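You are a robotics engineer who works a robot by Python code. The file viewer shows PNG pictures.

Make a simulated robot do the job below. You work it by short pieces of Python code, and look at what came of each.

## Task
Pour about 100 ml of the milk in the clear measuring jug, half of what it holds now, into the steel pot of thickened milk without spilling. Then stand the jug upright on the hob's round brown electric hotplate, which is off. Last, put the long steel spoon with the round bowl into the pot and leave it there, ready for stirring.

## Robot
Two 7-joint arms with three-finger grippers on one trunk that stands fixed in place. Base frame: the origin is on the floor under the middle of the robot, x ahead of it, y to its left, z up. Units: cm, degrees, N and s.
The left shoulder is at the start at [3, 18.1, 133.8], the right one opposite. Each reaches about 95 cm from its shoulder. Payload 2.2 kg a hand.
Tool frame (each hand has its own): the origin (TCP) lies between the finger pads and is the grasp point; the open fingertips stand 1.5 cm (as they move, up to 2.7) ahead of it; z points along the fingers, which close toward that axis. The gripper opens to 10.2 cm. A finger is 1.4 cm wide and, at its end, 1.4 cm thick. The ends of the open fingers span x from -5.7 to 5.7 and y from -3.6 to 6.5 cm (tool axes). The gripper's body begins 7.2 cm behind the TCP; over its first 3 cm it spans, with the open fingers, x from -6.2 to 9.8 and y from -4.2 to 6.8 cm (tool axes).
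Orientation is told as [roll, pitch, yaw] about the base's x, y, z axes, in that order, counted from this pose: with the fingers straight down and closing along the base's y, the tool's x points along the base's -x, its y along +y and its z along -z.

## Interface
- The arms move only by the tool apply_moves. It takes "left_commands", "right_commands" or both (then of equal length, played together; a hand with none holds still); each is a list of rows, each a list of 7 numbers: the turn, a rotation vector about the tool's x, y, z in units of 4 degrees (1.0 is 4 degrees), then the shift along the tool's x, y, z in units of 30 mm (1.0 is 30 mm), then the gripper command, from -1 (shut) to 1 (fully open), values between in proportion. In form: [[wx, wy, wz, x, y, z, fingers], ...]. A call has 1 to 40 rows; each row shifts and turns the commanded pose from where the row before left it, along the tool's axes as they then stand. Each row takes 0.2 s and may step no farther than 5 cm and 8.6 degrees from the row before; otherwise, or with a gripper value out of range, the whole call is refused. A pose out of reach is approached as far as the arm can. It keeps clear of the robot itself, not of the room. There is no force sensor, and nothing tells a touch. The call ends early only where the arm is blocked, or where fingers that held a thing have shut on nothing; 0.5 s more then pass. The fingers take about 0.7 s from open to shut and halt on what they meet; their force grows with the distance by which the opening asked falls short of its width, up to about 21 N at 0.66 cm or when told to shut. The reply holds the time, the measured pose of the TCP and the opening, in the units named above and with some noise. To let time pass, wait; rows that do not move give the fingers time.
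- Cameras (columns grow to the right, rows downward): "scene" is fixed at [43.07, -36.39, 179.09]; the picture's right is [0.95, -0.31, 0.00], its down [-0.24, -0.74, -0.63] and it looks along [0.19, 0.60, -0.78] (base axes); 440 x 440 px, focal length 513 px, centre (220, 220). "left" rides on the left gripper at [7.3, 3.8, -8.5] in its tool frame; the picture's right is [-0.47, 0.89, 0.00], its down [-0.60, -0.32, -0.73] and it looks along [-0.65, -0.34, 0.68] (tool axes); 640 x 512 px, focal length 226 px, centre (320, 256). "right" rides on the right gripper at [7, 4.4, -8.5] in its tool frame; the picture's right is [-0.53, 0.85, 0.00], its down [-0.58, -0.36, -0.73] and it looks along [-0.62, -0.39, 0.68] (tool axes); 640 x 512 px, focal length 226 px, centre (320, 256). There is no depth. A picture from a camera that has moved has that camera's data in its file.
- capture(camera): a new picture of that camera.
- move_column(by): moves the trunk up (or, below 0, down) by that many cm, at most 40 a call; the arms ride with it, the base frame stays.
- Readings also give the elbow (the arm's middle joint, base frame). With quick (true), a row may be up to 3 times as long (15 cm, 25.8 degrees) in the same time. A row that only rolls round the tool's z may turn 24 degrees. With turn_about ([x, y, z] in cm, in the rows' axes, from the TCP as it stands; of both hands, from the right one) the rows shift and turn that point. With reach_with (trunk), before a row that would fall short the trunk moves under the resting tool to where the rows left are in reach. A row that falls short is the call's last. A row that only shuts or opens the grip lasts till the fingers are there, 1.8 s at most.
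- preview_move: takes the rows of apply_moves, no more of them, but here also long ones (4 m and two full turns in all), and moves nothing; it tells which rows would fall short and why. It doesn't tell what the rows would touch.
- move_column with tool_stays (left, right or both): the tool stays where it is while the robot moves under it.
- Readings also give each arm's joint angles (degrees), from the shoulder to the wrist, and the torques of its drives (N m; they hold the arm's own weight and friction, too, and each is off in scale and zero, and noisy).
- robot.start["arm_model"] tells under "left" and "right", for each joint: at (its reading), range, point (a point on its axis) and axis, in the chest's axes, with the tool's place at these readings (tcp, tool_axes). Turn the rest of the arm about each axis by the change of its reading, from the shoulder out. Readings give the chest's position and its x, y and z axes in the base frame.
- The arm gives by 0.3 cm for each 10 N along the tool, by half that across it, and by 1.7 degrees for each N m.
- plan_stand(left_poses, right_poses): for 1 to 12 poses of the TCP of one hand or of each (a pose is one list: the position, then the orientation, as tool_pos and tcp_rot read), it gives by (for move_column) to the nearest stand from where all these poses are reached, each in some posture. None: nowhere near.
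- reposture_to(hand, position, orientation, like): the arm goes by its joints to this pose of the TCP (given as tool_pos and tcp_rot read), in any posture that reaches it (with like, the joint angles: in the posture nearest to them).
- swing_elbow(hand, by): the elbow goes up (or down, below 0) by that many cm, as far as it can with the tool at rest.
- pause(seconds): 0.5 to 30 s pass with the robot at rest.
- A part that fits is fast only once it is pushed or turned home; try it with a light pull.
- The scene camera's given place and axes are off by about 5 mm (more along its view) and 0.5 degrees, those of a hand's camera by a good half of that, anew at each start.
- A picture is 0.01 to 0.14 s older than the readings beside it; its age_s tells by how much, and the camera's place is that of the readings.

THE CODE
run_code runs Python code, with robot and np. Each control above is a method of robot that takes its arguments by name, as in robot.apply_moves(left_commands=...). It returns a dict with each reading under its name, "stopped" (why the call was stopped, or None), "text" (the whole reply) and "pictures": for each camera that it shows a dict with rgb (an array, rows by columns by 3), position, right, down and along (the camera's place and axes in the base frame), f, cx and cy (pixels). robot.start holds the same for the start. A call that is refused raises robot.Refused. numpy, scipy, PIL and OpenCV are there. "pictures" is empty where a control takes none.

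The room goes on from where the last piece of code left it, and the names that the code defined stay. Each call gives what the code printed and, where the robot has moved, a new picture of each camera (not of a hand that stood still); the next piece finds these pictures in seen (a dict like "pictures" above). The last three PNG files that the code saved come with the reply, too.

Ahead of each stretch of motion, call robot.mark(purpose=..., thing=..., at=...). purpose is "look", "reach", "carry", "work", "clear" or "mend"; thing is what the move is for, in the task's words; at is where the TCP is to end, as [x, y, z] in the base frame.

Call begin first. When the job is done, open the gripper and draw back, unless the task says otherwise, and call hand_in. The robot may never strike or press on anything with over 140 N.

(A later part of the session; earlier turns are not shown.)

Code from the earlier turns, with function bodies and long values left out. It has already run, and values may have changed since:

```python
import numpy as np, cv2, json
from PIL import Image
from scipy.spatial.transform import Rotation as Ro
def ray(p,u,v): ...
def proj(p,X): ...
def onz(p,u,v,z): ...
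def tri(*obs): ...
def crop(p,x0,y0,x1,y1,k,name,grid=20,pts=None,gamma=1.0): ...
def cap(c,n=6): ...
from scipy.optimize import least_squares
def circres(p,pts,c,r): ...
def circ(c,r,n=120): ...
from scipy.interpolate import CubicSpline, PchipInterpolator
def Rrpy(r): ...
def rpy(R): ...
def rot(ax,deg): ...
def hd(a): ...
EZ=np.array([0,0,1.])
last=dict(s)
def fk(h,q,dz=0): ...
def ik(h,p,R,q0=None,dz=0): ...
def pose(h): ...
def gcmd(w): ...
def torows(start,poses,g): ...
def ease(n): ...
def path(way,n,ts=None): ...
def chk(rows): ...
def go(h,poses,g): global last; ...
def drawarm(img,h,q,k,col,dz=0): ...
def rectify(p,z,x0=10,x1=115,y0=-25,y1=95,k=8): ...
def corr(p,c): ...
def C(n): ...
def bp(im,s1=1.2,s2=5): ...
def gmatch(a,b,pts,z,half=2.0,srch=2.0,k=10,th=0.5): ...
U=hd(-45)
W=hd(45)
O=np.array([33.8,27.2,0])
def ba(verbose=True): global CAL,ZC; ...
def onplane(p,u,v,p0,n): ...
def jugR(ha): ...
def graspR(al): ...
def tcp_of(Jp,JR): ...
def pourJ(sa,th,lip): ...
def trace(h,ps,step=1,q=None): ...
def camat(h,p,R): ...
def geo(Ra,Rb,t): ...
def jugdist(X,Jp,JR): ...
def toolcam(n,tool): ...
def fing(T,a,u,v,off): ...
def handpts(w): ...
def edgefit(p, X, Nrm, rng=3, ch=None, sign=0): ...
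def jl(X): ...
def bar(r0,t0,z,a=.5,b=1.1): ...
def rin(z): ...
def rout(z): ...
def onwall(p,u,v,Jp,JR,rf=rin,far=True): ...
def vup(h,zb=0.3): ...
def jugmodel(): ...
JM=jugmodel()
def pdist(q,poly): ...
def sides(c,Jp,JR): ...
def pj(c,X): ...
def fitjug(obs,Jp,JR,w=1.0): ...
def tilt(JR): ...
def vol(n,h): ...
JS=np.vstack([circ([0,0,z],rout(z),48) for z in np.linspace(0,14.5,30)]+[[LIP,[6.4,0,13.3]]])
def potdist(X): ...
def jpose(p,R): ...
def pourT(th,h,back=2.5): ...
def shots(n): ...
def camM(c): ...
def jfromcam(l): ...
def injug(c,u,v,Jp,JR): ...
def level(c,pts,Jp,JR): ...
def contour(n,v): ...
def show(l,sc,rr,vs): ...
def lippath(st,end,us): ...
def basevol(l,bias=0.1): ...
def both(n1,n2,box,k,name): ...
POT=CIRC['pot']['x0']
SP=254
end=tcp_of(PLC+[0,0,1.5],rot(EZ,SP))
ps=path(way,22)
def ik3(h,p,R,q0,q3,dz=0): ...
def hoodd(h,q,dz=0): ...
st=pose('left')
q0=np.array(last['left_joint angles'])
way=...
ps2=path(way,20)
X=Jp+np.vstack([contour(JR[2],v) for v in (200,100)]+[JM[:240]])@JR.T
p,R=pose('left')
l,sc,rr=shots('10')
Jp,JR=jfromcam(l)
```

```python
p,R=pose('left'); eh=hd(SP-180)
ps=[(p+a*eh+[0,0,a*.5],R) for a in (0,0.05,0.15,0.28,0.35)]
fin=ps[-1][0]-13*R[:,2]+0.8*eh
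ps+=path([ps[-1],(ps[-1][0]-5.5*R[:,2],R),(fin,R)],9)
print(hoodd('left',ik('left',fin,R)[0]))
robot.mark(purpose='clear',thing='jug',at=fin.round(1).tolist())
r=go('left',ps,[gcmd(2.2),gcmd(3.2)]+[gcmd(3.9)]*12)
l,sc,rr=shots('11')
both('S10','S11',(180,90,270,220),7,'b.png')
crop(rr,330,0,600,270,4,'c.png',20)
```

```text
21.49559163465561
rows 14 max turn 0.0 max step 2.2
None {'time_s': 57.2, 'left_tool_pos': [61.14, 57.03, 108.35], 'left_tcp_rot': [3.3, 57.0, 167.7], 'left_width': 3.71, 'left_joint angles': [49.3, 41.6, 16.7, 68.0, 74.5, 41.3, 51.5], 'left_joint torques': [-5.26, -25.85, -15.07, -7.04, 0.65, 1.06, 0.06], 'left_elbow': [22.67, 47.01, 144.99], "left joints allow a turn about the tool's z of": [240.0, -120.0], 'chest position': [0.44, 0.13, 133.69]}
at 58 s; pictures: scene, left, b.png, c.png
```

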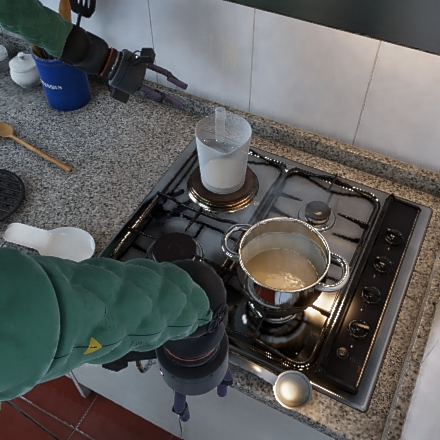

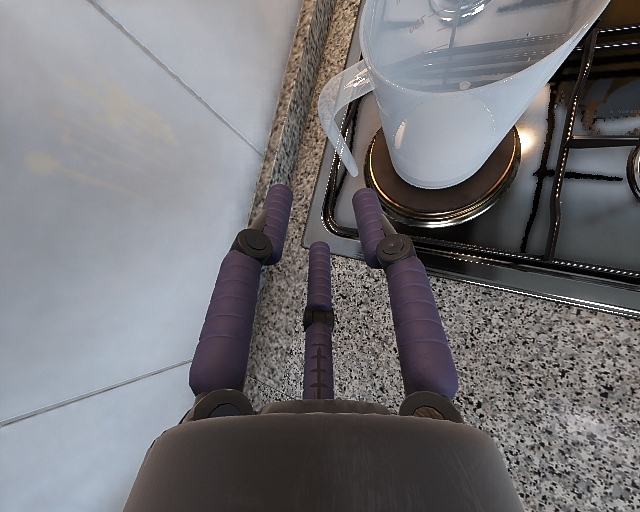

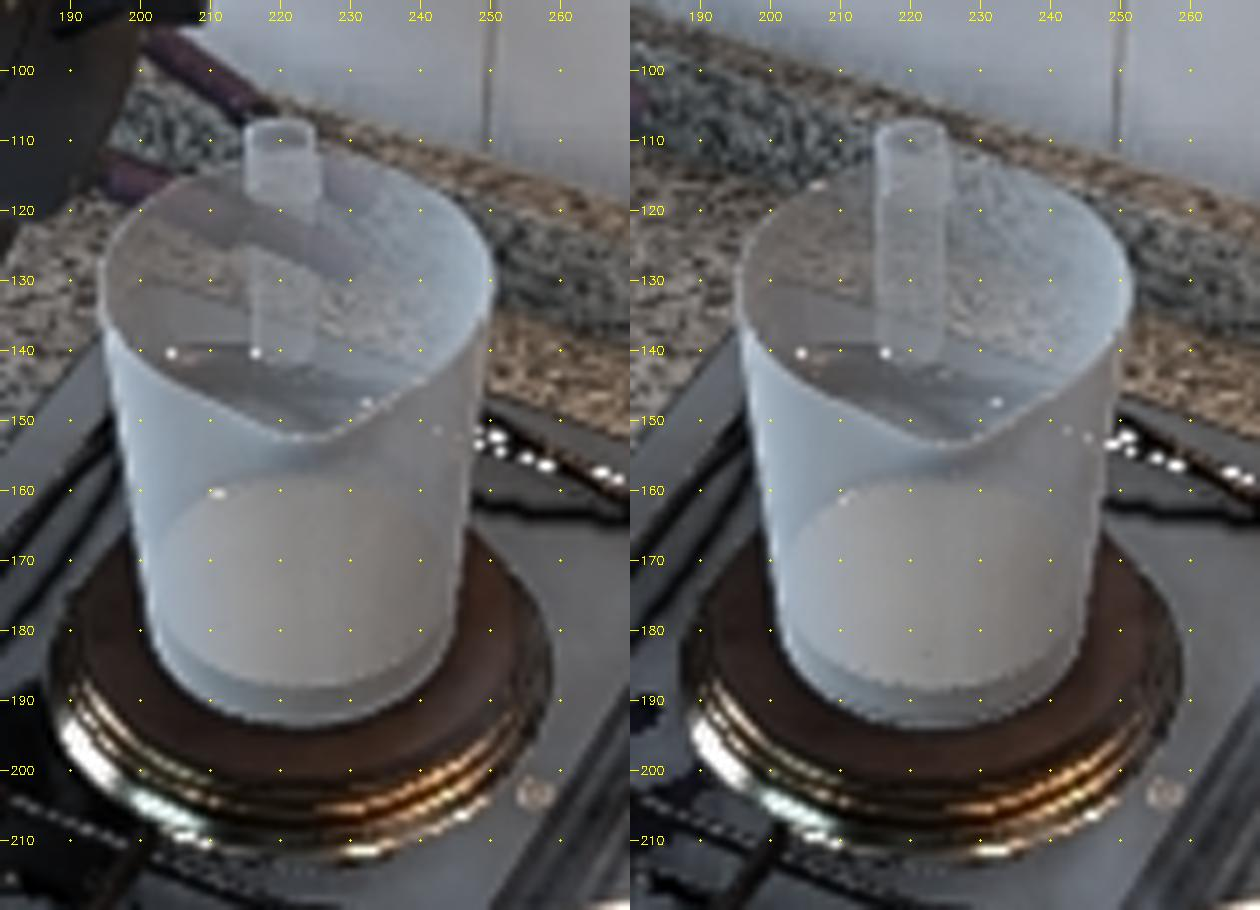

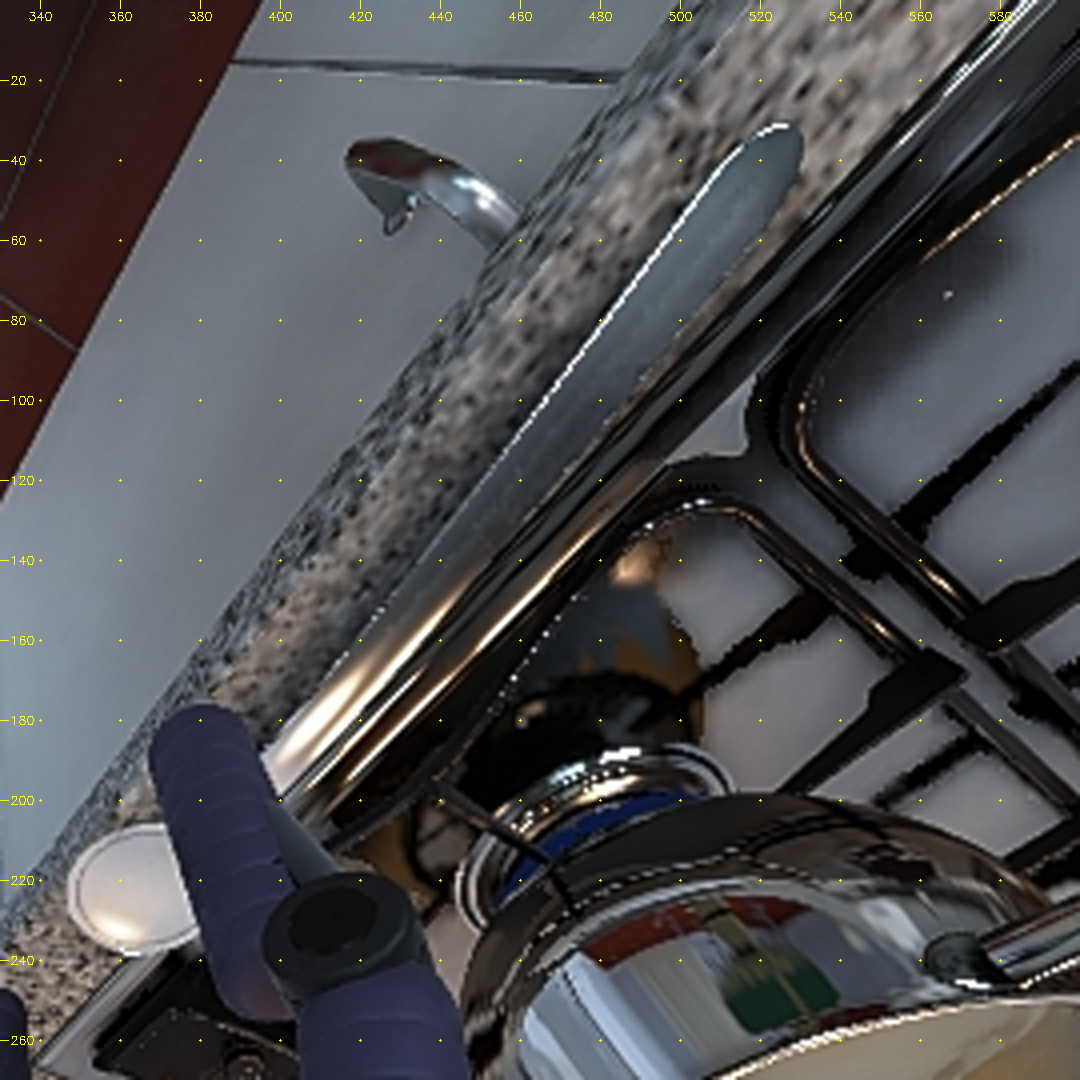

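```python
O=np.array([33.6,27.4,0])
def uvz(X): X=np.array(X); return np.stack([(X-O)@U,(X-O)@W,X[...,2]],-1)
def xyz(u,v,z): return O+u*U+v*W+z*EZ
def rectuv(p,z,u0=18,u1=54,v0=-7,v1=4,k=36):
    us=u0+(np.arange(int((u1-u0)*k))+.5)/k; vs=v1-(np.arange(int((v1-v0)*k))+.5)/k
    A,B_=np.meshgrid(us,vs); Z=z(A) if callable(z) else 0*A+z
    Wd=O+A[...,None]*U+B_[...,None]*W+Z[...,None]*EZ; uv=proj(p,Wd)-.5
    a=cv2.remap(p['rgb'],uv[...,0].astype(np.float32),uv[...,1].astype(np.float32),cv2.INTER_CUBIC); a=(255*(a/255.)**.75).astype(np.uint8)
    for u in range(u0,u1,2):
        cv2.putText(a,str(u),(int((u-u0)*k)-8,12),0,.4,(255,255,0),1)
        for v in range(v0,v1): cv2.circle(a,(int((u-u0)*k),int((v1-v)*k)),1,(255,255,0),-1)
    for v in range(v0,v1): cv2.putText(a,str(v),(2,int((v1-v)*k)+4),0,.4,(255,255,0),1)
    return a
Image.fromarray(np.vstack([rectuv(C(n),ZC) for n in ('L0','R0','S0','R1')])).save('a.png')
for n in ('L0','R0','S0','R1'): print(n,uvz(C(n)['position']))
bw={'S0':[(273.5,389),(279,375),(293,370),(306,376),(312,389),(306,403),(292,408.5),(279,403)],'R0':[(334,167),(338,157.5),(350,153),(361,157.5),(364,167),(359,178),(348,182),(338,177.5)],'R1':[(347,223),(352,212),(367,206),(352,234),(365,238),(377,235)],'L0':[(242.3,252),(250,246),(261,253),(253,260)]}
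q=least_squares(lambda x:sum([circres(C(n),p,x[:3],x[3]) for n,p in bw.items()],[]),[65,-7,91,3.3]);print(uvz(q.x[:3]),q.x,q.fun)
print('pot',uvz(POT[:3]))
```

```text
L0 [-11.7    3.65 143.36]
R0 [ 25.54 -13.59 139.79]
S0 [ 51.53 -37.73 178.68]
R1 [ 29.46 -20.51 120.91]
[47.14 -2.1  90.64] [65.44 -7.42 90.64  3.38] [-0.05 -0.04  0.08  0.1   0.   -0.16  0.03  0.16  0.1   0.2  -0.05 -0.08 -0.12  0.06  0.03 -0.05 -0.04  0.19  0.12 -0.06  0.03  0.11 -0.44 -0.1  -0.11  0.1 ]
pot [ 37.36  13.79 105.4 ]
at 58 s; pictures: a.png
```

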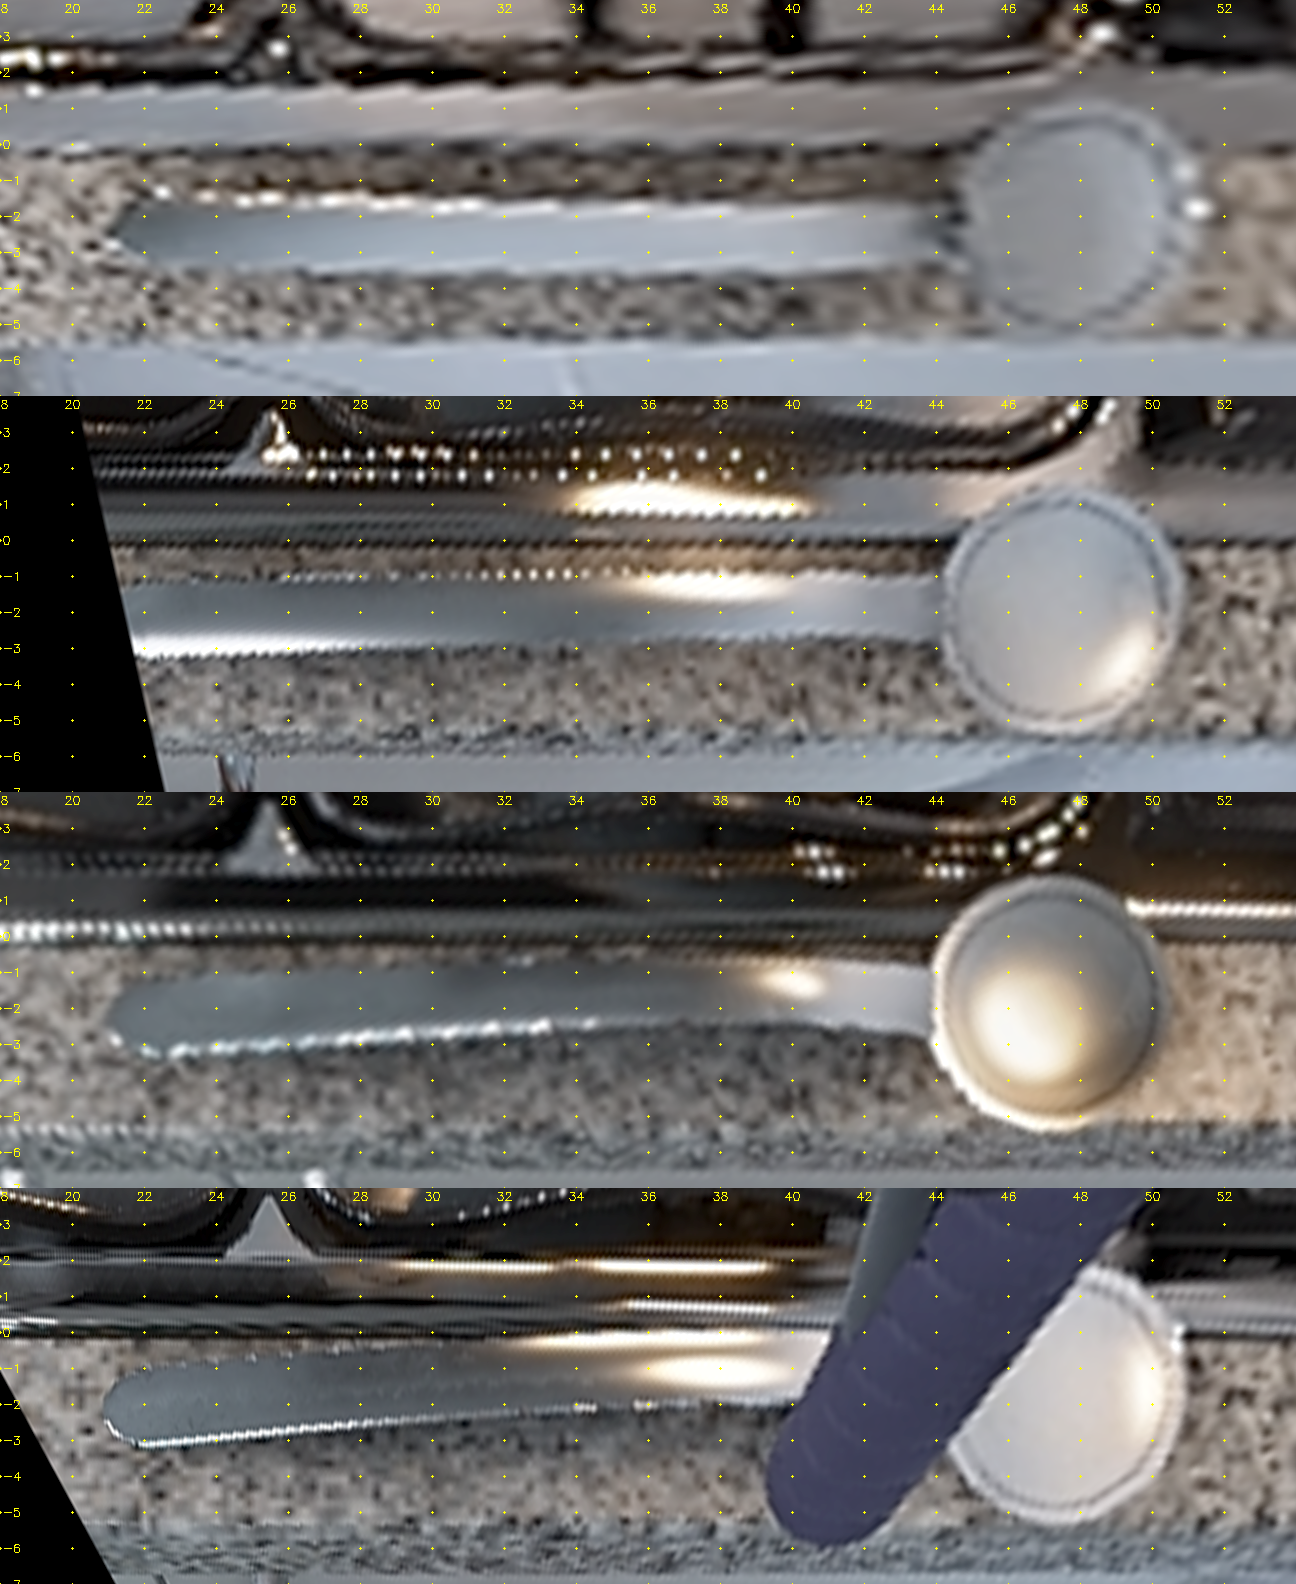

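```python
Rs=Rrpy([0,0,15]); ps_=xyz(30.3,-1.8,ZC+3.25)
way=[pose('right'),(ps_+[-0.8,-1.6,10],Rs),(ps_+[0,0,5],Rs)]
ps=path(way,11); trace('right',ps,5)
robot.mark(purpose='reach',thing='long steel spoon with the round bowl',at=ps_.round(1).tolist())
r=go('right',ps,gcmd(5.5))
l,sc,rr=shots('12')
hz=PchipInterpolator([21,23,28,32,37,42,44,50.5],[.2,.5,1.4,1.95,2.2,1.9,1.3,.6])
SPN=np.array([xyz(u,-2.37+sg*np.interp(u,[22,40],[1.05,.85]),ZC+hz(u)) for u in np.arange(22,44,.5) for sg in (-1,1)])
crop(rr,160,0,640,400,3,'a.png',20,pts=pj(rr,SPN))
Image.fromarray(np.vstack([rectuv(C(n),lambda u:ZC+hz(np.clip(u,21,50.5))) for n in ('L0','R0','R1','R12')])).save('b.png')
```

```text
0 [ 48.1  -9.5 112.1] q [-11.  25.  25.  99. -33.  39.  22.] 0.0 elb [ 28. -23. 160.] v-40 wr [ 48.  -9. 135.] v-16
5 [ 52.    1.  106.1] q [-18.  45.  20.  87. -31.  39.  30.] 0.0 elb [ 33. -15. 154.] v-30 wr [ 52.   1. 129.] v-6
10 [53.8  4.7 98.2] q [-19.  59.  20.  76. -33.  37.  32.] 0.0 elb [ 36. -11. 147.] v-25 wr [ 54.   5. 121.] v-2
rows 11 max turn 0.2 max step 3.0
None {'time_s': 60.3, 'right_tool_pos': [53.72, 4.7, 98.16], 'right_tcp_rot': [0.1, 0.3, 14.8], 'right_width': 5.24, 'right_joint angles': [-18.5, 53.1, 30.9, 68.7, -31.3, 38.4, 30.3], 'right_joint torques': [-7.65, -22.63, -13.8, -5.47, -0.11, -0.11, 0.03], 'right_elbow': [35.31, -11.42, 146.26], "right joints allow a turn about the tool's z of": [140.0, -200.0], 'chest position': [0.36, 0.33, 133.64]}
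at 62 s; pictures: scene, right, a.png, b.png
```

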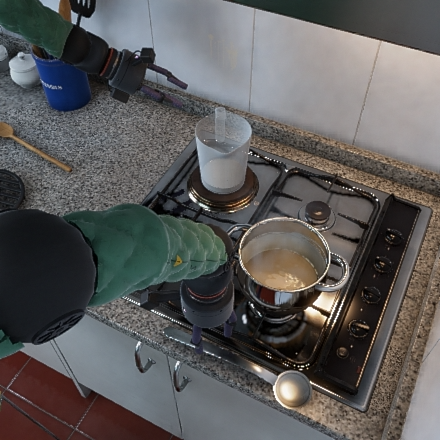

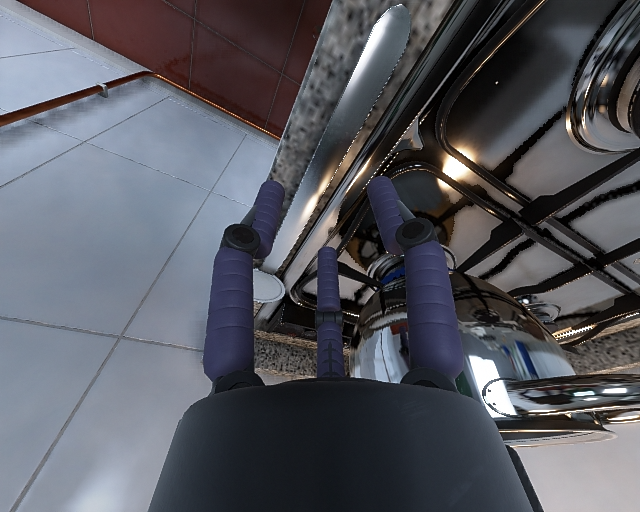

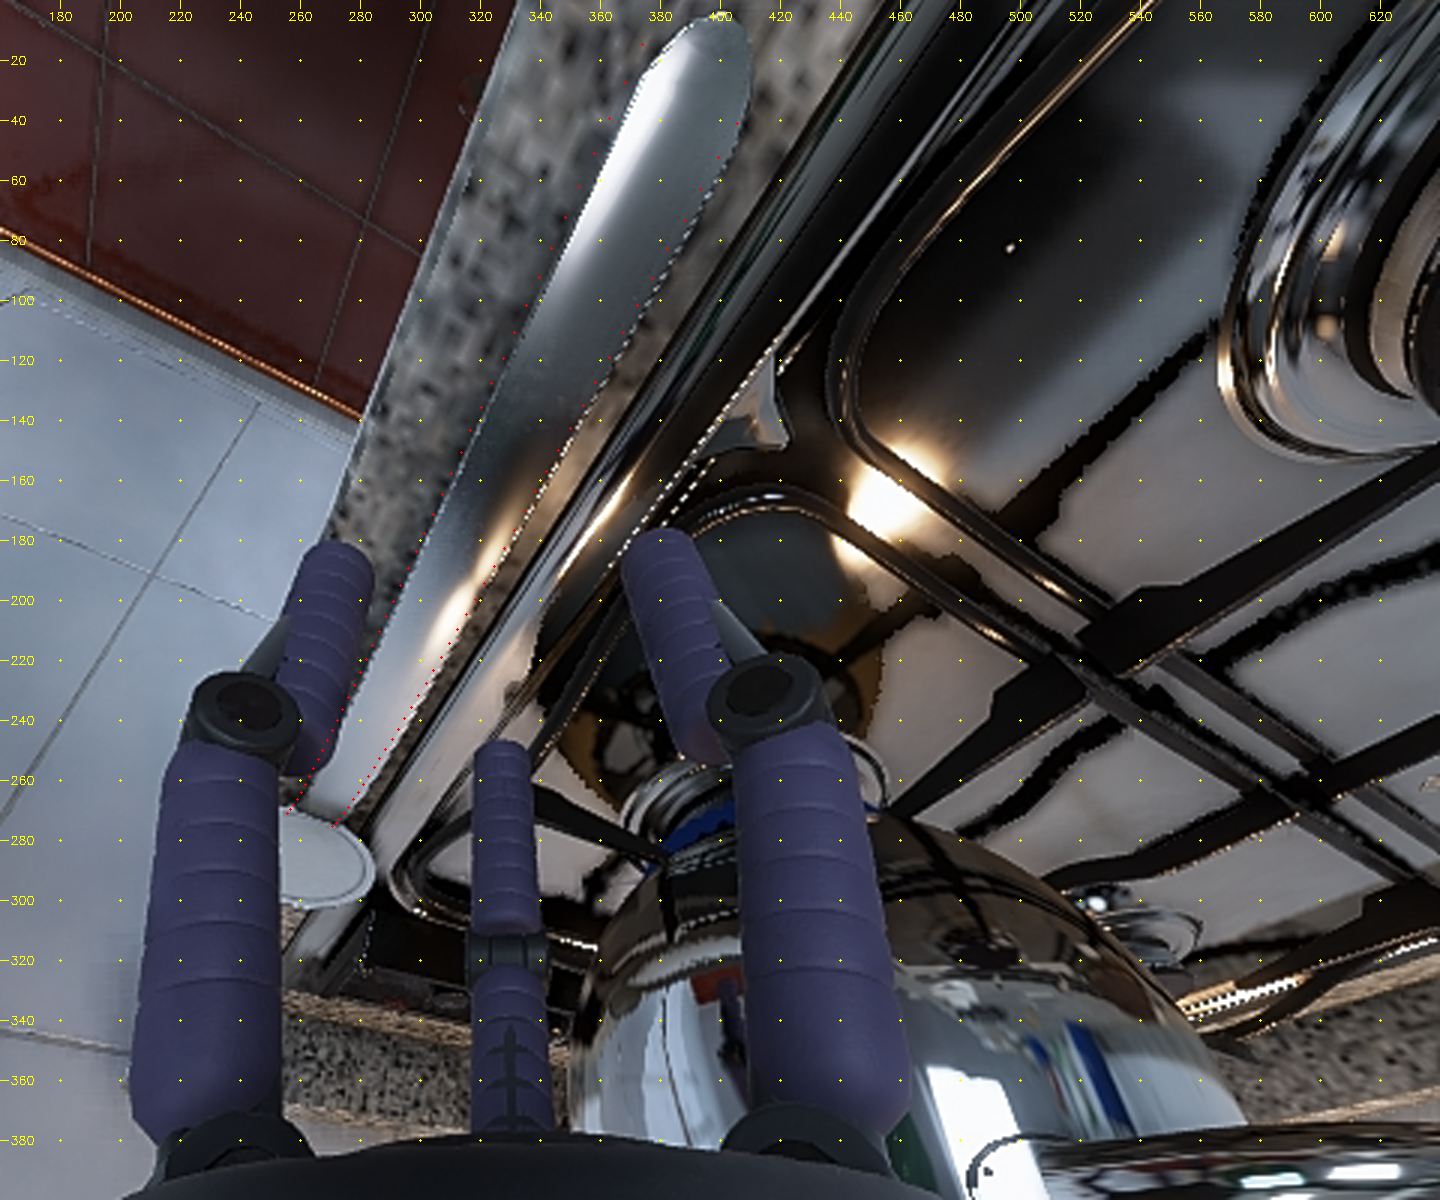

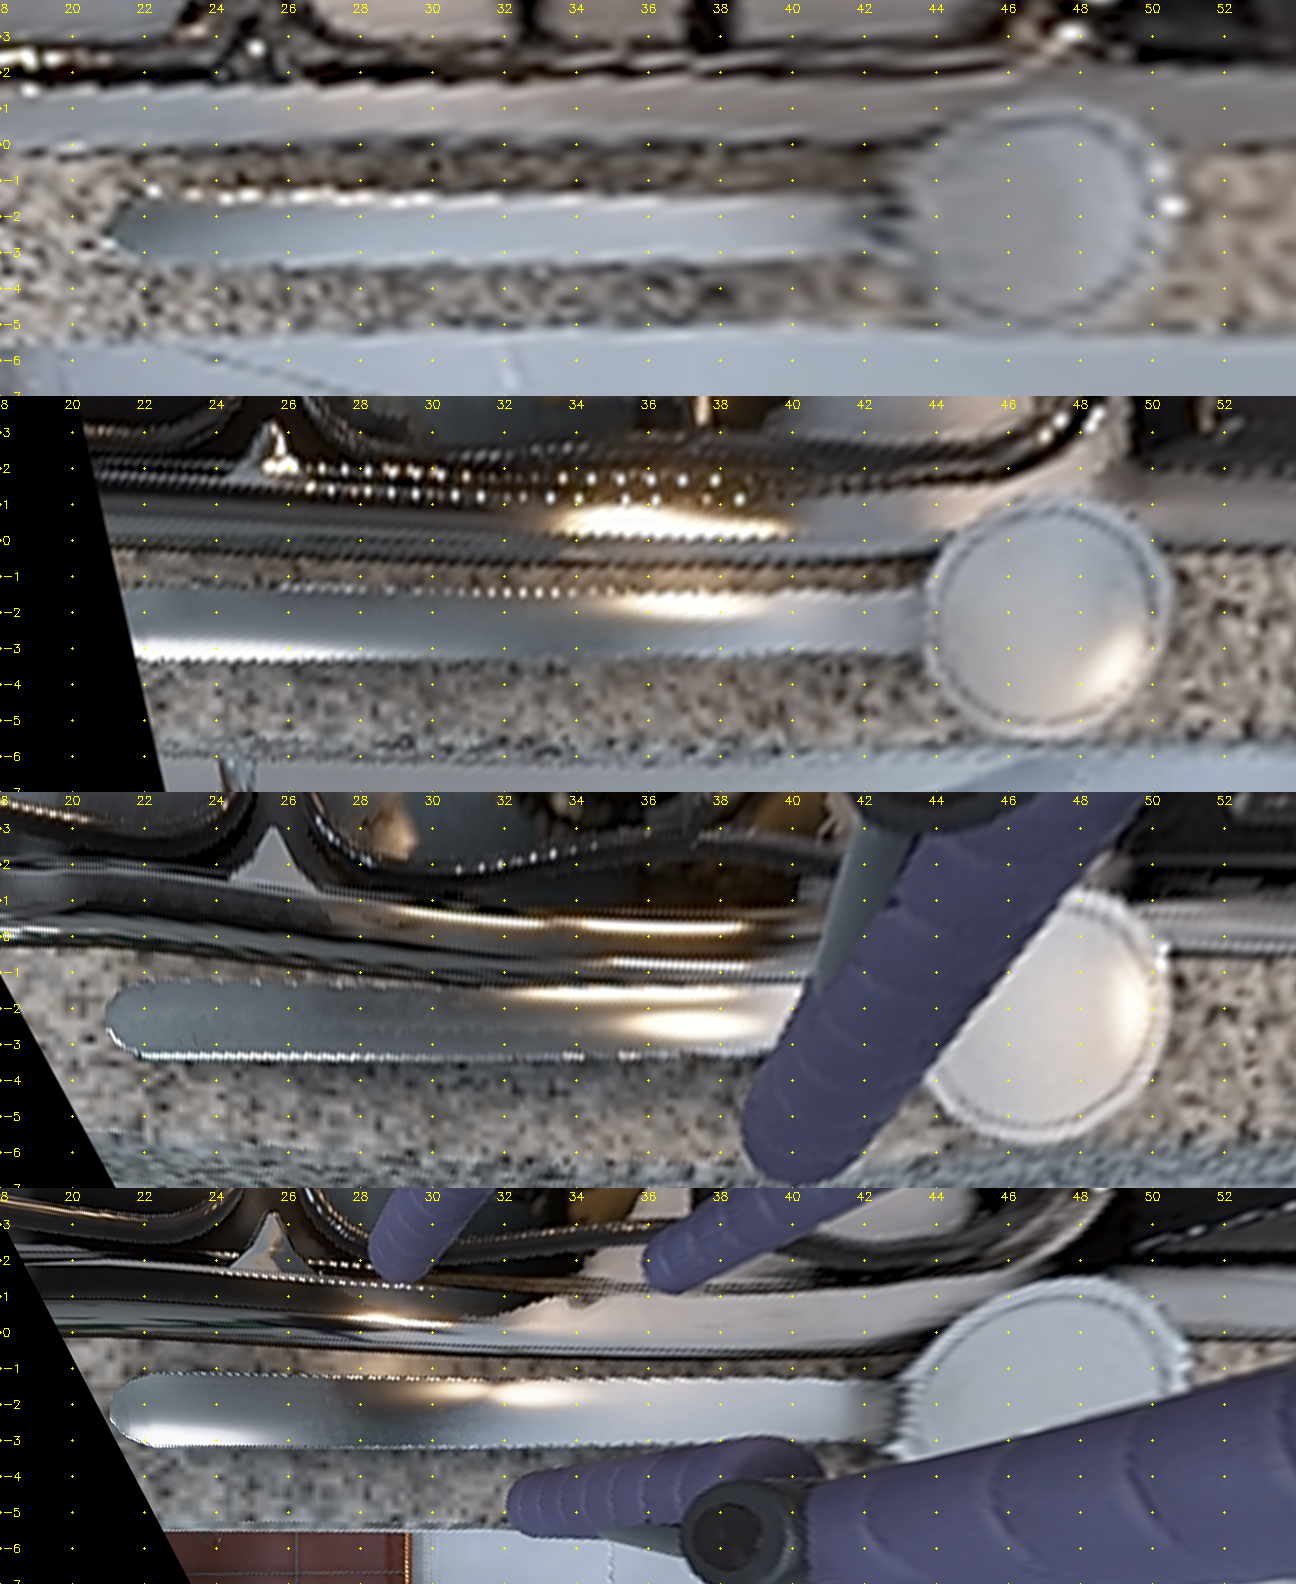

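```python
p,R=pose('right'); print(proj(rr,[p+R@(3.37*hd(a)+[0,0,2.3]) for a in (330,90,210)]), uvz(p))
pgr=xyz(30.3,-1.65,ZC+3.3)
ps=path([pose('right'),(pgr,Rs)],6)+[(pgr,Rs)]*6
r=go('right',ps,[gcmd(5.1)]*6+[gcmd(w) for w in (4.3,3.6,3.0,2.2)]+[-1,-1])
l,sc,rr=shots('13')
crop(rr,160,0,640,400,3,'a.png',20,pts=pj(rr,SPN+0.17*W),gamma=.75)
crop(sc,150,280,330,420,7,'b.png',10,gamma=.75)
```

```text
[[270.91 188.54]
 [378.41 184.93]
 [326.15 251.47]] [30.28 -1.82 98.16]
rows 12 max turn 0.1 max step 1.2
None {'time_s': 65.7, 'right_tool_pos': [53.77, 4.74, 93.29], 'right_tcp_rot': [-0.1, -0.2, 15.0], 'right_width': 2.73, 'right_joint angles': [-16.9, 59.0, 31.6, 64.4, -34.4, 35.6, 31.8], 'right_joint torques': [-8.24, -22.18, -13.16, -4.71, 0.21, -0.29, -0.09], 'right_elbow': [36.13, -10.87, 142.82], "right joints allow a turn about the tool's z of": [150.0, -200.0], 'chest position': [0.35, 0.31, 133.64]}
at 66 s; pictures: scene, right, a.png, b.png
```

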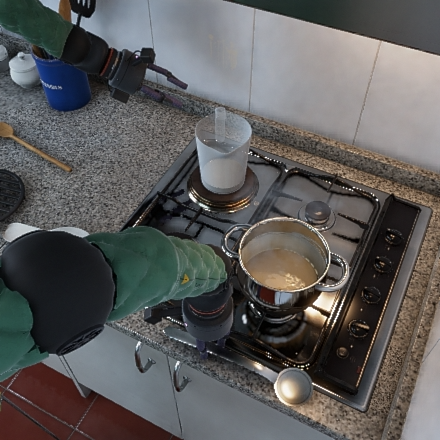

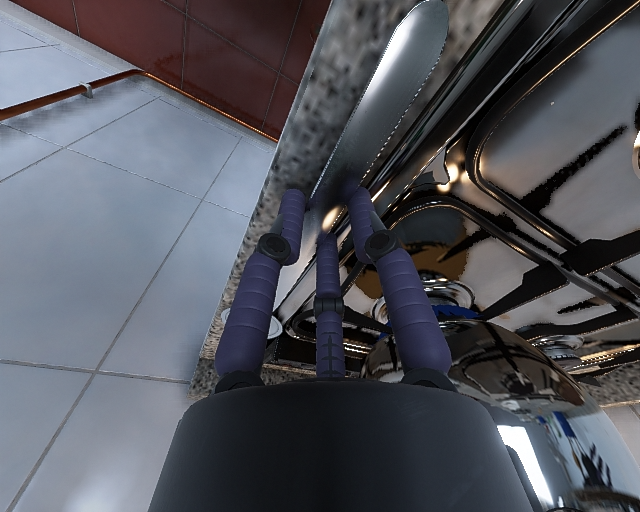

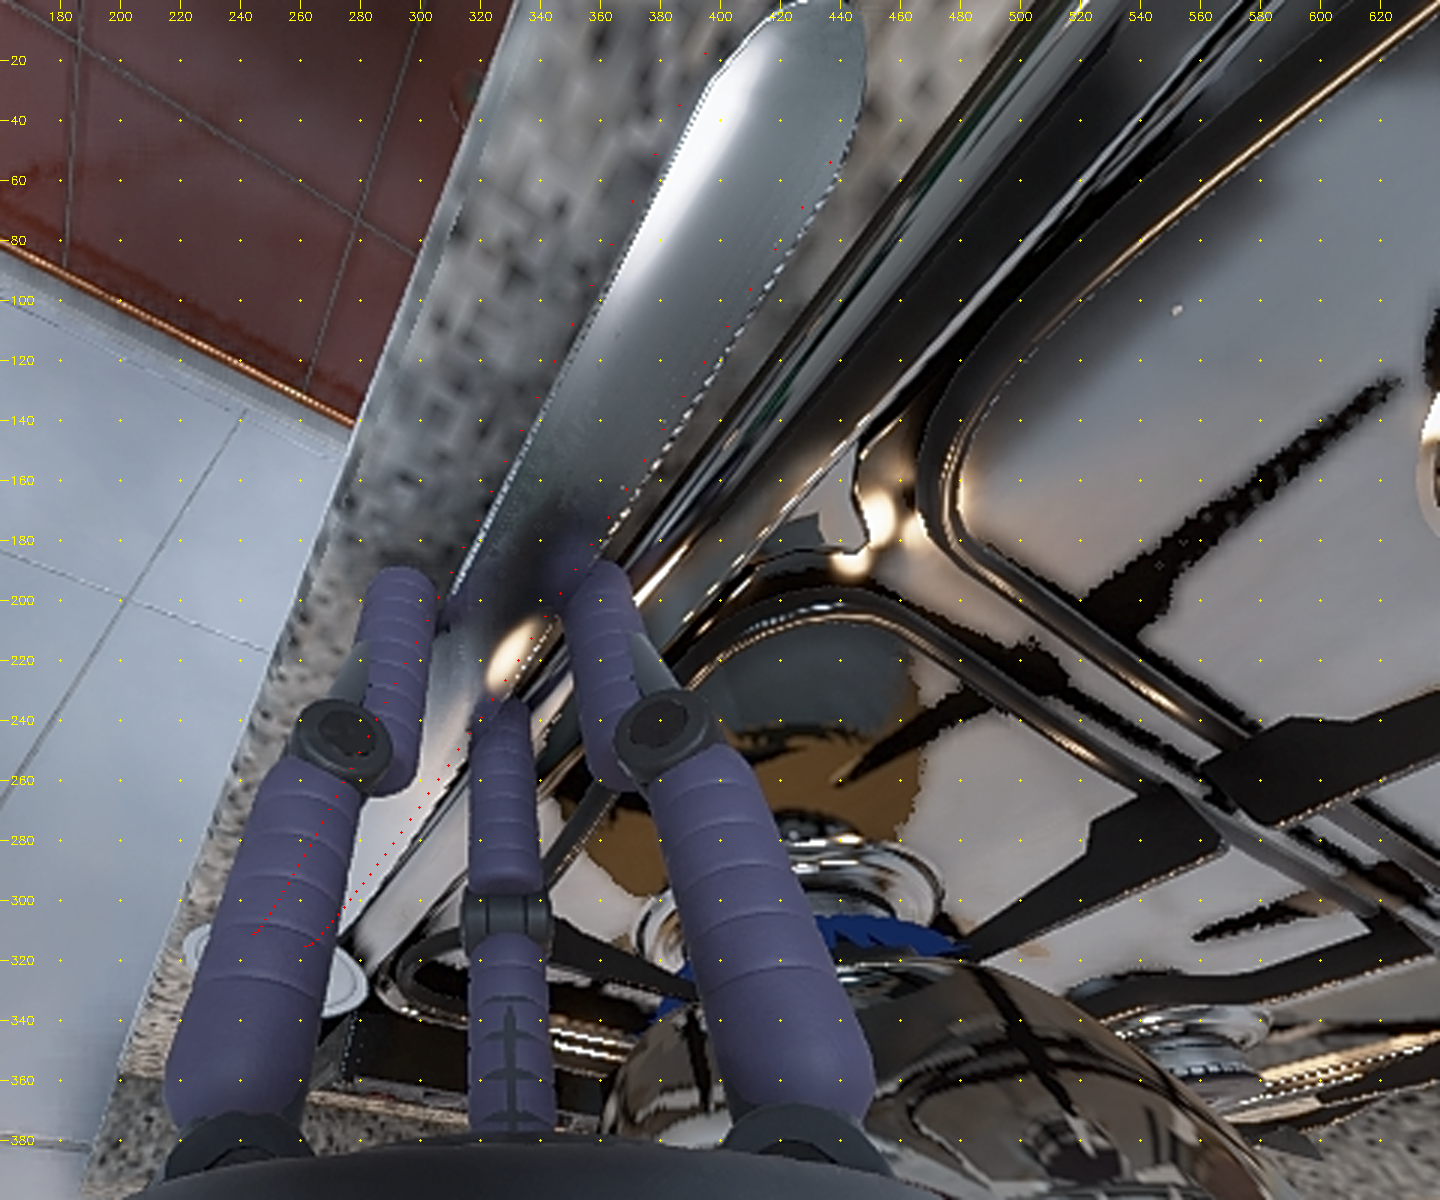

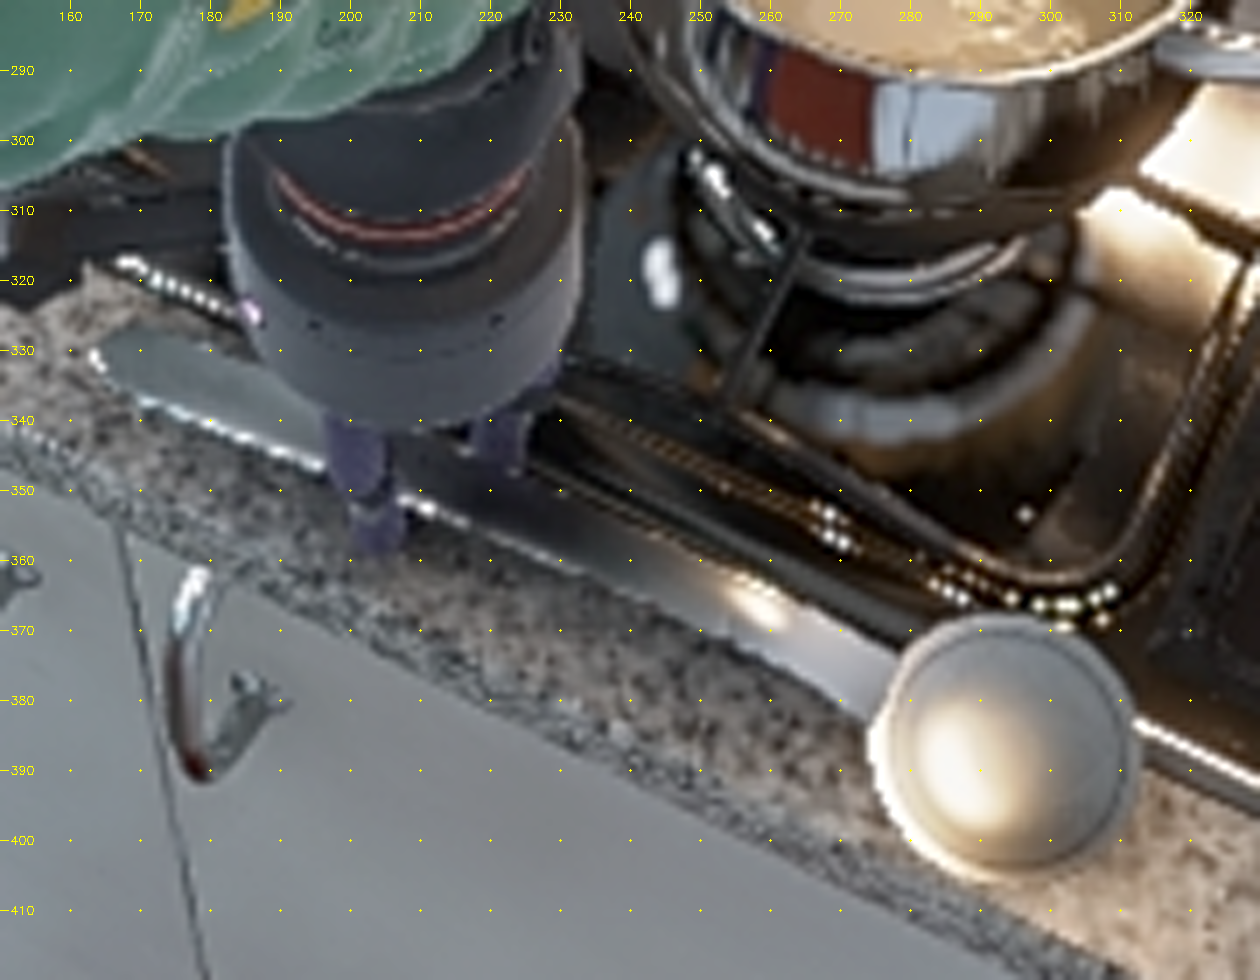

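```python
liq={'S5':[(247,266),(255,258),(268,252.5),(280,251.7),(293,255.5),(305,263.5),(313,273)],'R0':[(488,123),(490,133),(486,147),(478,160),(468,170),(458,177)],'L0':[(287,265),(297,269),(307,269),(315,266)]}
q=least_squares(lambda x:sum([circres(C(n),p,[*POT[:2],x[0]],x[1]) for n,p in liq.items()],[]),[97,7]);print('liquid z,r',q.x,q.fun)
def prof(n,pts):
    c=C(n); zs=np.arange(92,106,.5)
    return np.array([[np.linalg.norm(onz(c,u,v,z)[:2]-POT[:2]) for z in zs] for u,v in pts]).min(0)
print(np.arange(92,106,.5))
print(prof('R1',[(448,240),(460,224),(480,209),(500,200),(520,197.5),(545,200),(570,211),(590,226)]))
print(prof('S0',[(246,293),(252,304),(262,312),(275,316),(290,315.5),(303,310),(312,301)]))
print(prof('R13',[(364,360),(380,343),(400,333),(440,322),(460,320),(490,323),(520,335),(550,356),(575,380)]))
print(prof('R12',[(350,355),(358,322),(375,293),(460,277),(490,284),(520,304),(545,332),(570,368)]))
crop(C('R12'),330,230,640,460,4,'a.png',20,gamma=.7,pts=pj(C('R12'),np.vstack([circ([*POT[:2],z],r_,60) for z,r_ in ((94,6),(105.4,7.9),(99,8.3))])))
```

```text
liquid z,r [95.53  7.11] [ 0.05  0.13  0.19  0.21 -0.01 -0.16 -0.1  -0.18  0.01  0.01  0.05  0.05  0.09  0.38  0.25 -0.19 -0.78]
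[ 92.   92.5  93.   93.5  94.   94.5  95.   95.5  96.   96.5  97.   97.5  98.   98.5  99.   99.5 100.  100.5 101.  101.5 102.  102.5 103.  103.5 104.  104.5
 105.  105.5]
[ 3.57  4.1   4.64  5.12  5.61  6.1   6.6   6.98  7.35  7.58  7.81  7.97  7.91  7.93  8.02  8.18  8.17  8.03  7.97  8.01  8.15  8.37  8.67  9.04  9.48  9.97
 10.51 11.09]
[ 5.18  5.46  5.74  6.02  6.3   6.54  6.65  6.77  6.89  7.03  7.18  7.34  7.51  7.65  7.8   7.96  8.13  8.31  8.49  8.68  8.88  9.09  9.3   9.51  9.73  9.96
 10.18 10.42]
[ 1.88  2.71  3.53  4.45  5.49  6.3   6.61  7.12  7.8   7.68  8.08  8.49  8.07  8.6   9.94 11.81 14.   16.38 18.89 21.47 24.1  25.25 26.4  27.54 28.69 29.84
 30.98 32.13]
[ 4.52  4.67  4.79  5.03  5.37  5.81  6.32  6.87  6.97  7.2   7.55  7.74  7.94  8.13  8.01  8.01  8.06  8.41  9.01  8.46  7.99  8.18  8.98 10.26 11.86 13.66
 15.61 17.64]
at 66 s; pictures: a.png
```

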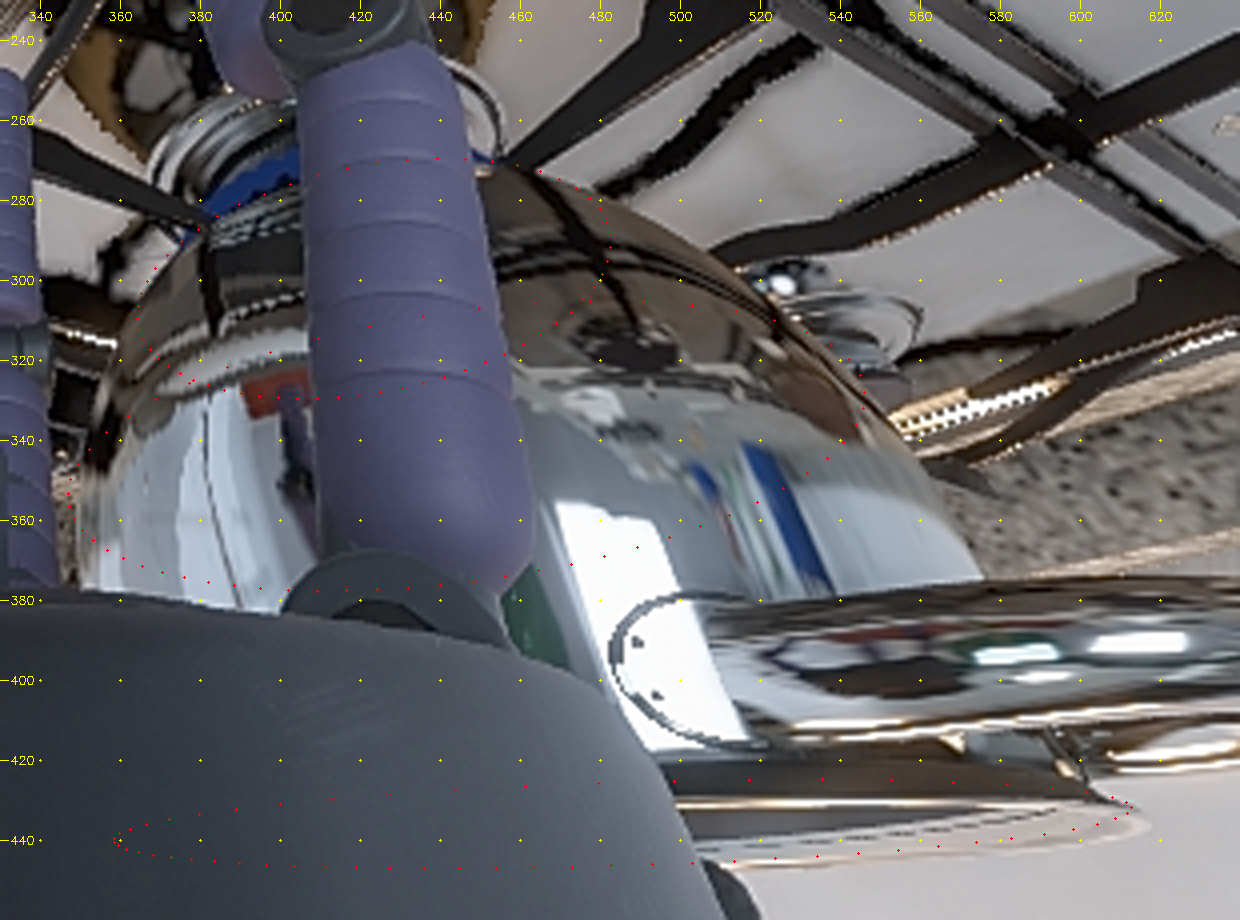

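```python
p0,Rg0=pose('right')
SP3=np.vstack([SPN+0.3*W,circ(xyz(47.15,-1.6,90.65),3.38,40),[xyz(47.15,-1.6,89.95),xyz(21.1,-2.1,90.1)]])
ST=(SP3-p0)@Rg0; TIP=(xyz(50.5,-1.6,90.6)-p0)@Rg0
def sR(be,pi): return rot(EZ,be-315)@rot(W,pi)@Rg0
def sP(be,pi,tip): R=sR(be,pi); return np.array(tip)-R@TIP,R
BE=232
def rimd(X):
    r=np.linalg.norm(X[:,:2]-POT[:2],axis=1); return np.hypot(r-np.clip(r,7.6,8.0),X[:,2]-105.3)-.1
def walld(X):
    r=np.linalg.norm(X[:,:2]-POT[:2],axis=1); return np.hypot(r-np.interp(X[:,2],[94,95.5,97.5,100,105],[5.5,7,7.9,8.1,7.7]),np.maximum(X[:,2]-105.4,0))
for pi in (38,40,41,42):
    p,R=sP(BE,pi,[*(POT[:2]+3.3*hd(BE)[:2]),94.3]); H1,H2=handpts(2.7),handpts(4.4)
    print(pi,p,'spoon-rim',rimd(p+ST@R.T).min().round(2),'fingers',(rimd(p+H1[:,:3]@R.T)-H1[:,3]).min().round(2),(rimd(p+H2[:,:3]@R.T)-H2[:,3]).min().round(2))
fin=sP(BE,40.5,[*(POT[:2]+3.3*hd(BE)[:2]),94.3])
near=sP(BE,44,[*(POT[:2]+3.0*hd(BE)[:2]),97.5])
way=[(p0,Rg0),(p0+[-.4,-.4,7],Rg0),(np.array([55,5,114.]),sR(290,15)),(np.array([66,11,125.5]),sR(250,42)),sP(BE,51,[*(POT[:2]+2*hd(BE)[:2]),108]),near]
ps=path(way,36); trace('right',ps+[fin],3)
print([round(float(walld(p+ST@R.T).min()),1) for p,R in ps]); print([round(float((p+ST@R.T)[:,2].min()),1) for p,R in ps]);print([round(float((potdist(p+H1[:,:3]@R.T)-H1[:,3]).min()),1) for p,R in ps])
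q=None;hh=[]
for x in ps: q,e=ik('right',*x,q); hh.append(round(float(hoodd('right',q)),1))
print(hh)
rows=torows((p0,Rg0),ps+[fin],-1);print(chk(rows)); print(robot.preview_move(right_commands=rows)['text'])
```

```text
38 [ 76.4   19.48 108.87] spoon-rim 0.22 fingers 1.96 1.26
40 [ 76.08  19.07 109.35] spoon-rim -0.03 fingers 1.91 1.22
41 [ 75.91  18.86 109.59] spoon-rim 0.16 fingers 1.9 1.21
42 [ 75.75  18.65 109.83] spoon-rim 0.4 fingers 1.86 1.17
0 [53.8  4.7 93.5] q [-17.  62.  25.  69. -35.  35.  33.] 0.0 elb [ 37. -10. 143.] v-24 wr [ 54.   5. 116.] v-2
3 [53.5  4.5 95.9] q [-18.  61.  20.  75. -35.  35.  33.] 0.0 elb [ 37. -11. 145.] v-25 wr [ 53.   5. 119.] v-2
6 [ 53.4   4.3 100.5] q [-19.  55.  20.  79. -32.  37.  32.] 0.0 elb [ 36. -11. 149.] v-26 wr [ 53.   4. 123.] v-2
9 [ 53.7   4.5 106.3] q [-20.  49.  19.  79. -23.  42.  30.] 0.0 elb [ 34. -13. 152.] v-28 wr [ 55.   3. 129.] v-2
12 [ 54.6   4.9 112.5] q [-18.  43.  19.  77.  -9.  48.  31.] 0.0 elb [ 33. -15. 155.] v-31 wr [ 57.   0. 135.] v-3
15 [ 56.8   5.9 118.2] q [-17.  39.  19.  76.   3.  48.  35.] 0.0 elb [ 31. -17. 157.] v-33 wr [ 58.  -3. 139.] v-4
18 [ 61.3   8.2 123.5] q [-16.  37.  20.  72.  16.  44.  41.] 0.0 elb [ 31. -18. 157.] v-34 wr [ 59.  -4. 143.] v-4
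21 [ 66.4  11.3 125.5] q [-16.  40.  20.  66.  26.  37.  46.] 0.0 elb [ 32. -17. 156.] v-33 wr [ 61.  -3. 142.] v-2
24 [ 73.1  16.1 125.5] q [-19.  49.  19.  56.  28.  26.  57.] 0.0 elb [ 34. -13. 152.] v-28 wr [ 63.   2. 140.] v3
27 [ 75.2  18.  124.4] q [-20.  54.  19.  50.  24.  24.  64.] 0.0 elb [ 35. -11. 150.] v-26 wr [ 64.   4. 139.] v5
30 [ 75.5  18.4 118.9] q [-19.  59.  20.  46.  21.  23.  66.] 0.0 elb [ 36. -10. 147.] v-25 wr [ 65.   5. 134.] v6
33 [ 75.6  18.4 114.4] q [-19.  65.  20.  42.  17.  25.  69.] 0.0 elb [ 37.  -9. 144.] v-23 wr [ 66.   6. 131.] v7
36 [ 76.   19.  109.5] q [-19.  73.  18.  33.   9.  29.  75.] 0.0 elb [ 38.  -7. 139.] v-22 wr [ 67.   7. 127.] v9
[9.4, 9.4, 9.5, 9.1, 8.1, 7.6, 7.4, 7.4, 7.9, 8.1, 8.3, 8.8, 9.5, 10.3, 11.2, 12.0, 11.8, 11.4, 10.8, 10.1, 8.7, 7.2, 5.2, 3.3, 4.2, 5.6, 5.9, 5.5, 4.8, 4.3, 4.2, 4.4, 4.3, 3.7, 3.3, 3.1]
[90.1, 90.6, 91.5, 92.6, 93.9, 95.5, 97.2, 98.8, 100.4, 101.9, 103.2, 104.4, 105.5, 106.4, 107.3, 108.1, 108.9, 109.6, 110.1, 110.4, 110.3, 109.9, 109.3, 108.7, 108.3, 108.1, 107.9, 107.1, 105.6, 103.9, 102.1, 100.5, 99.2, 98.3, 97.7, 97.5]
[4.7, 4.8, 4.9, 5.0, 5.1, 5.4, 6.0, 6.4, 6.5, 6.9, 6.8, 7.0, 7.6, 8.4, 9.3, 10.3, 11.6, 13.0, 14.3, 15.6, 16.6, 17.1, 17.1, 16.7, 16.4, 16.3, 16.3, 15.4, 13.8, 11.9, 9.9, 8.2, 6.7, 5.6, 4.9, 4.7]
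[29.4, 29.1, 28.7, 28.3, 27.8, 27.2, 26.4, 25.6, 24.6, 23.5, 22.4, 21.3, 20.2, 19.4, 18.7, 18.0, 17.4, 16.9, 16.4, 15.8, 15.2, 14.7, 14.0, 13.1, 12.3, 11.8, 11.7, 12.2, 13.3, 14.6, 15.8, 16.9, 17.8, 18.4, 18.8, 19.0]
rows 37 max turn 6.6 max step 4.1
every row is in reach
at 66 s; pictures: scene
```

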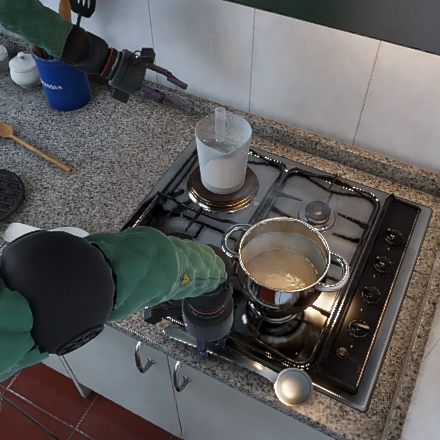

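```python
fin=sP(BE,41,[*(POT[:2]+3.3*hd(BE)[:2]),94.3])
robot.mark(purpose='carry',thing='long steel spoon, into the pot',at=fin[0].round(1).tolist())
r=go('right',path([pose('right'),way[1]],6),-1)
l,sc,rr=shots('14'); p,R=pose('right')
both('R13','R14',(200,0,460,360),3,'a.png')
crop(sc,140,260,340,420,6,'b.png',10,gamma=.75,pts=pj(sc,p+ST@R.T))
```

```text
rows 6 max turn 0.0 max step 1.7
None {'time_s': 67.4, 'right_tool_pos': [53.38, 4.41, 100.1], 'right_tcp_rot': [0.1, -0.2, 15.1], 'right_width': 2.66, 'right_joint angles': [-19.1, 49.7, 31.4, 70.8, -31.1, 38.7, 30.0], 'right_joint torques': [-7.97, -23.1, -14.17, -5.09, 0.0, -0.05, 0.02], 'right_elbow': [34.4, -11.92, 148.05], "right joints allow a turn about the tool's z of": [140.0, -200.0], 'chest position': [0.37, 0.32, 133.64]}
at 67 s; pictures: scene, right, a.png, b.png
```

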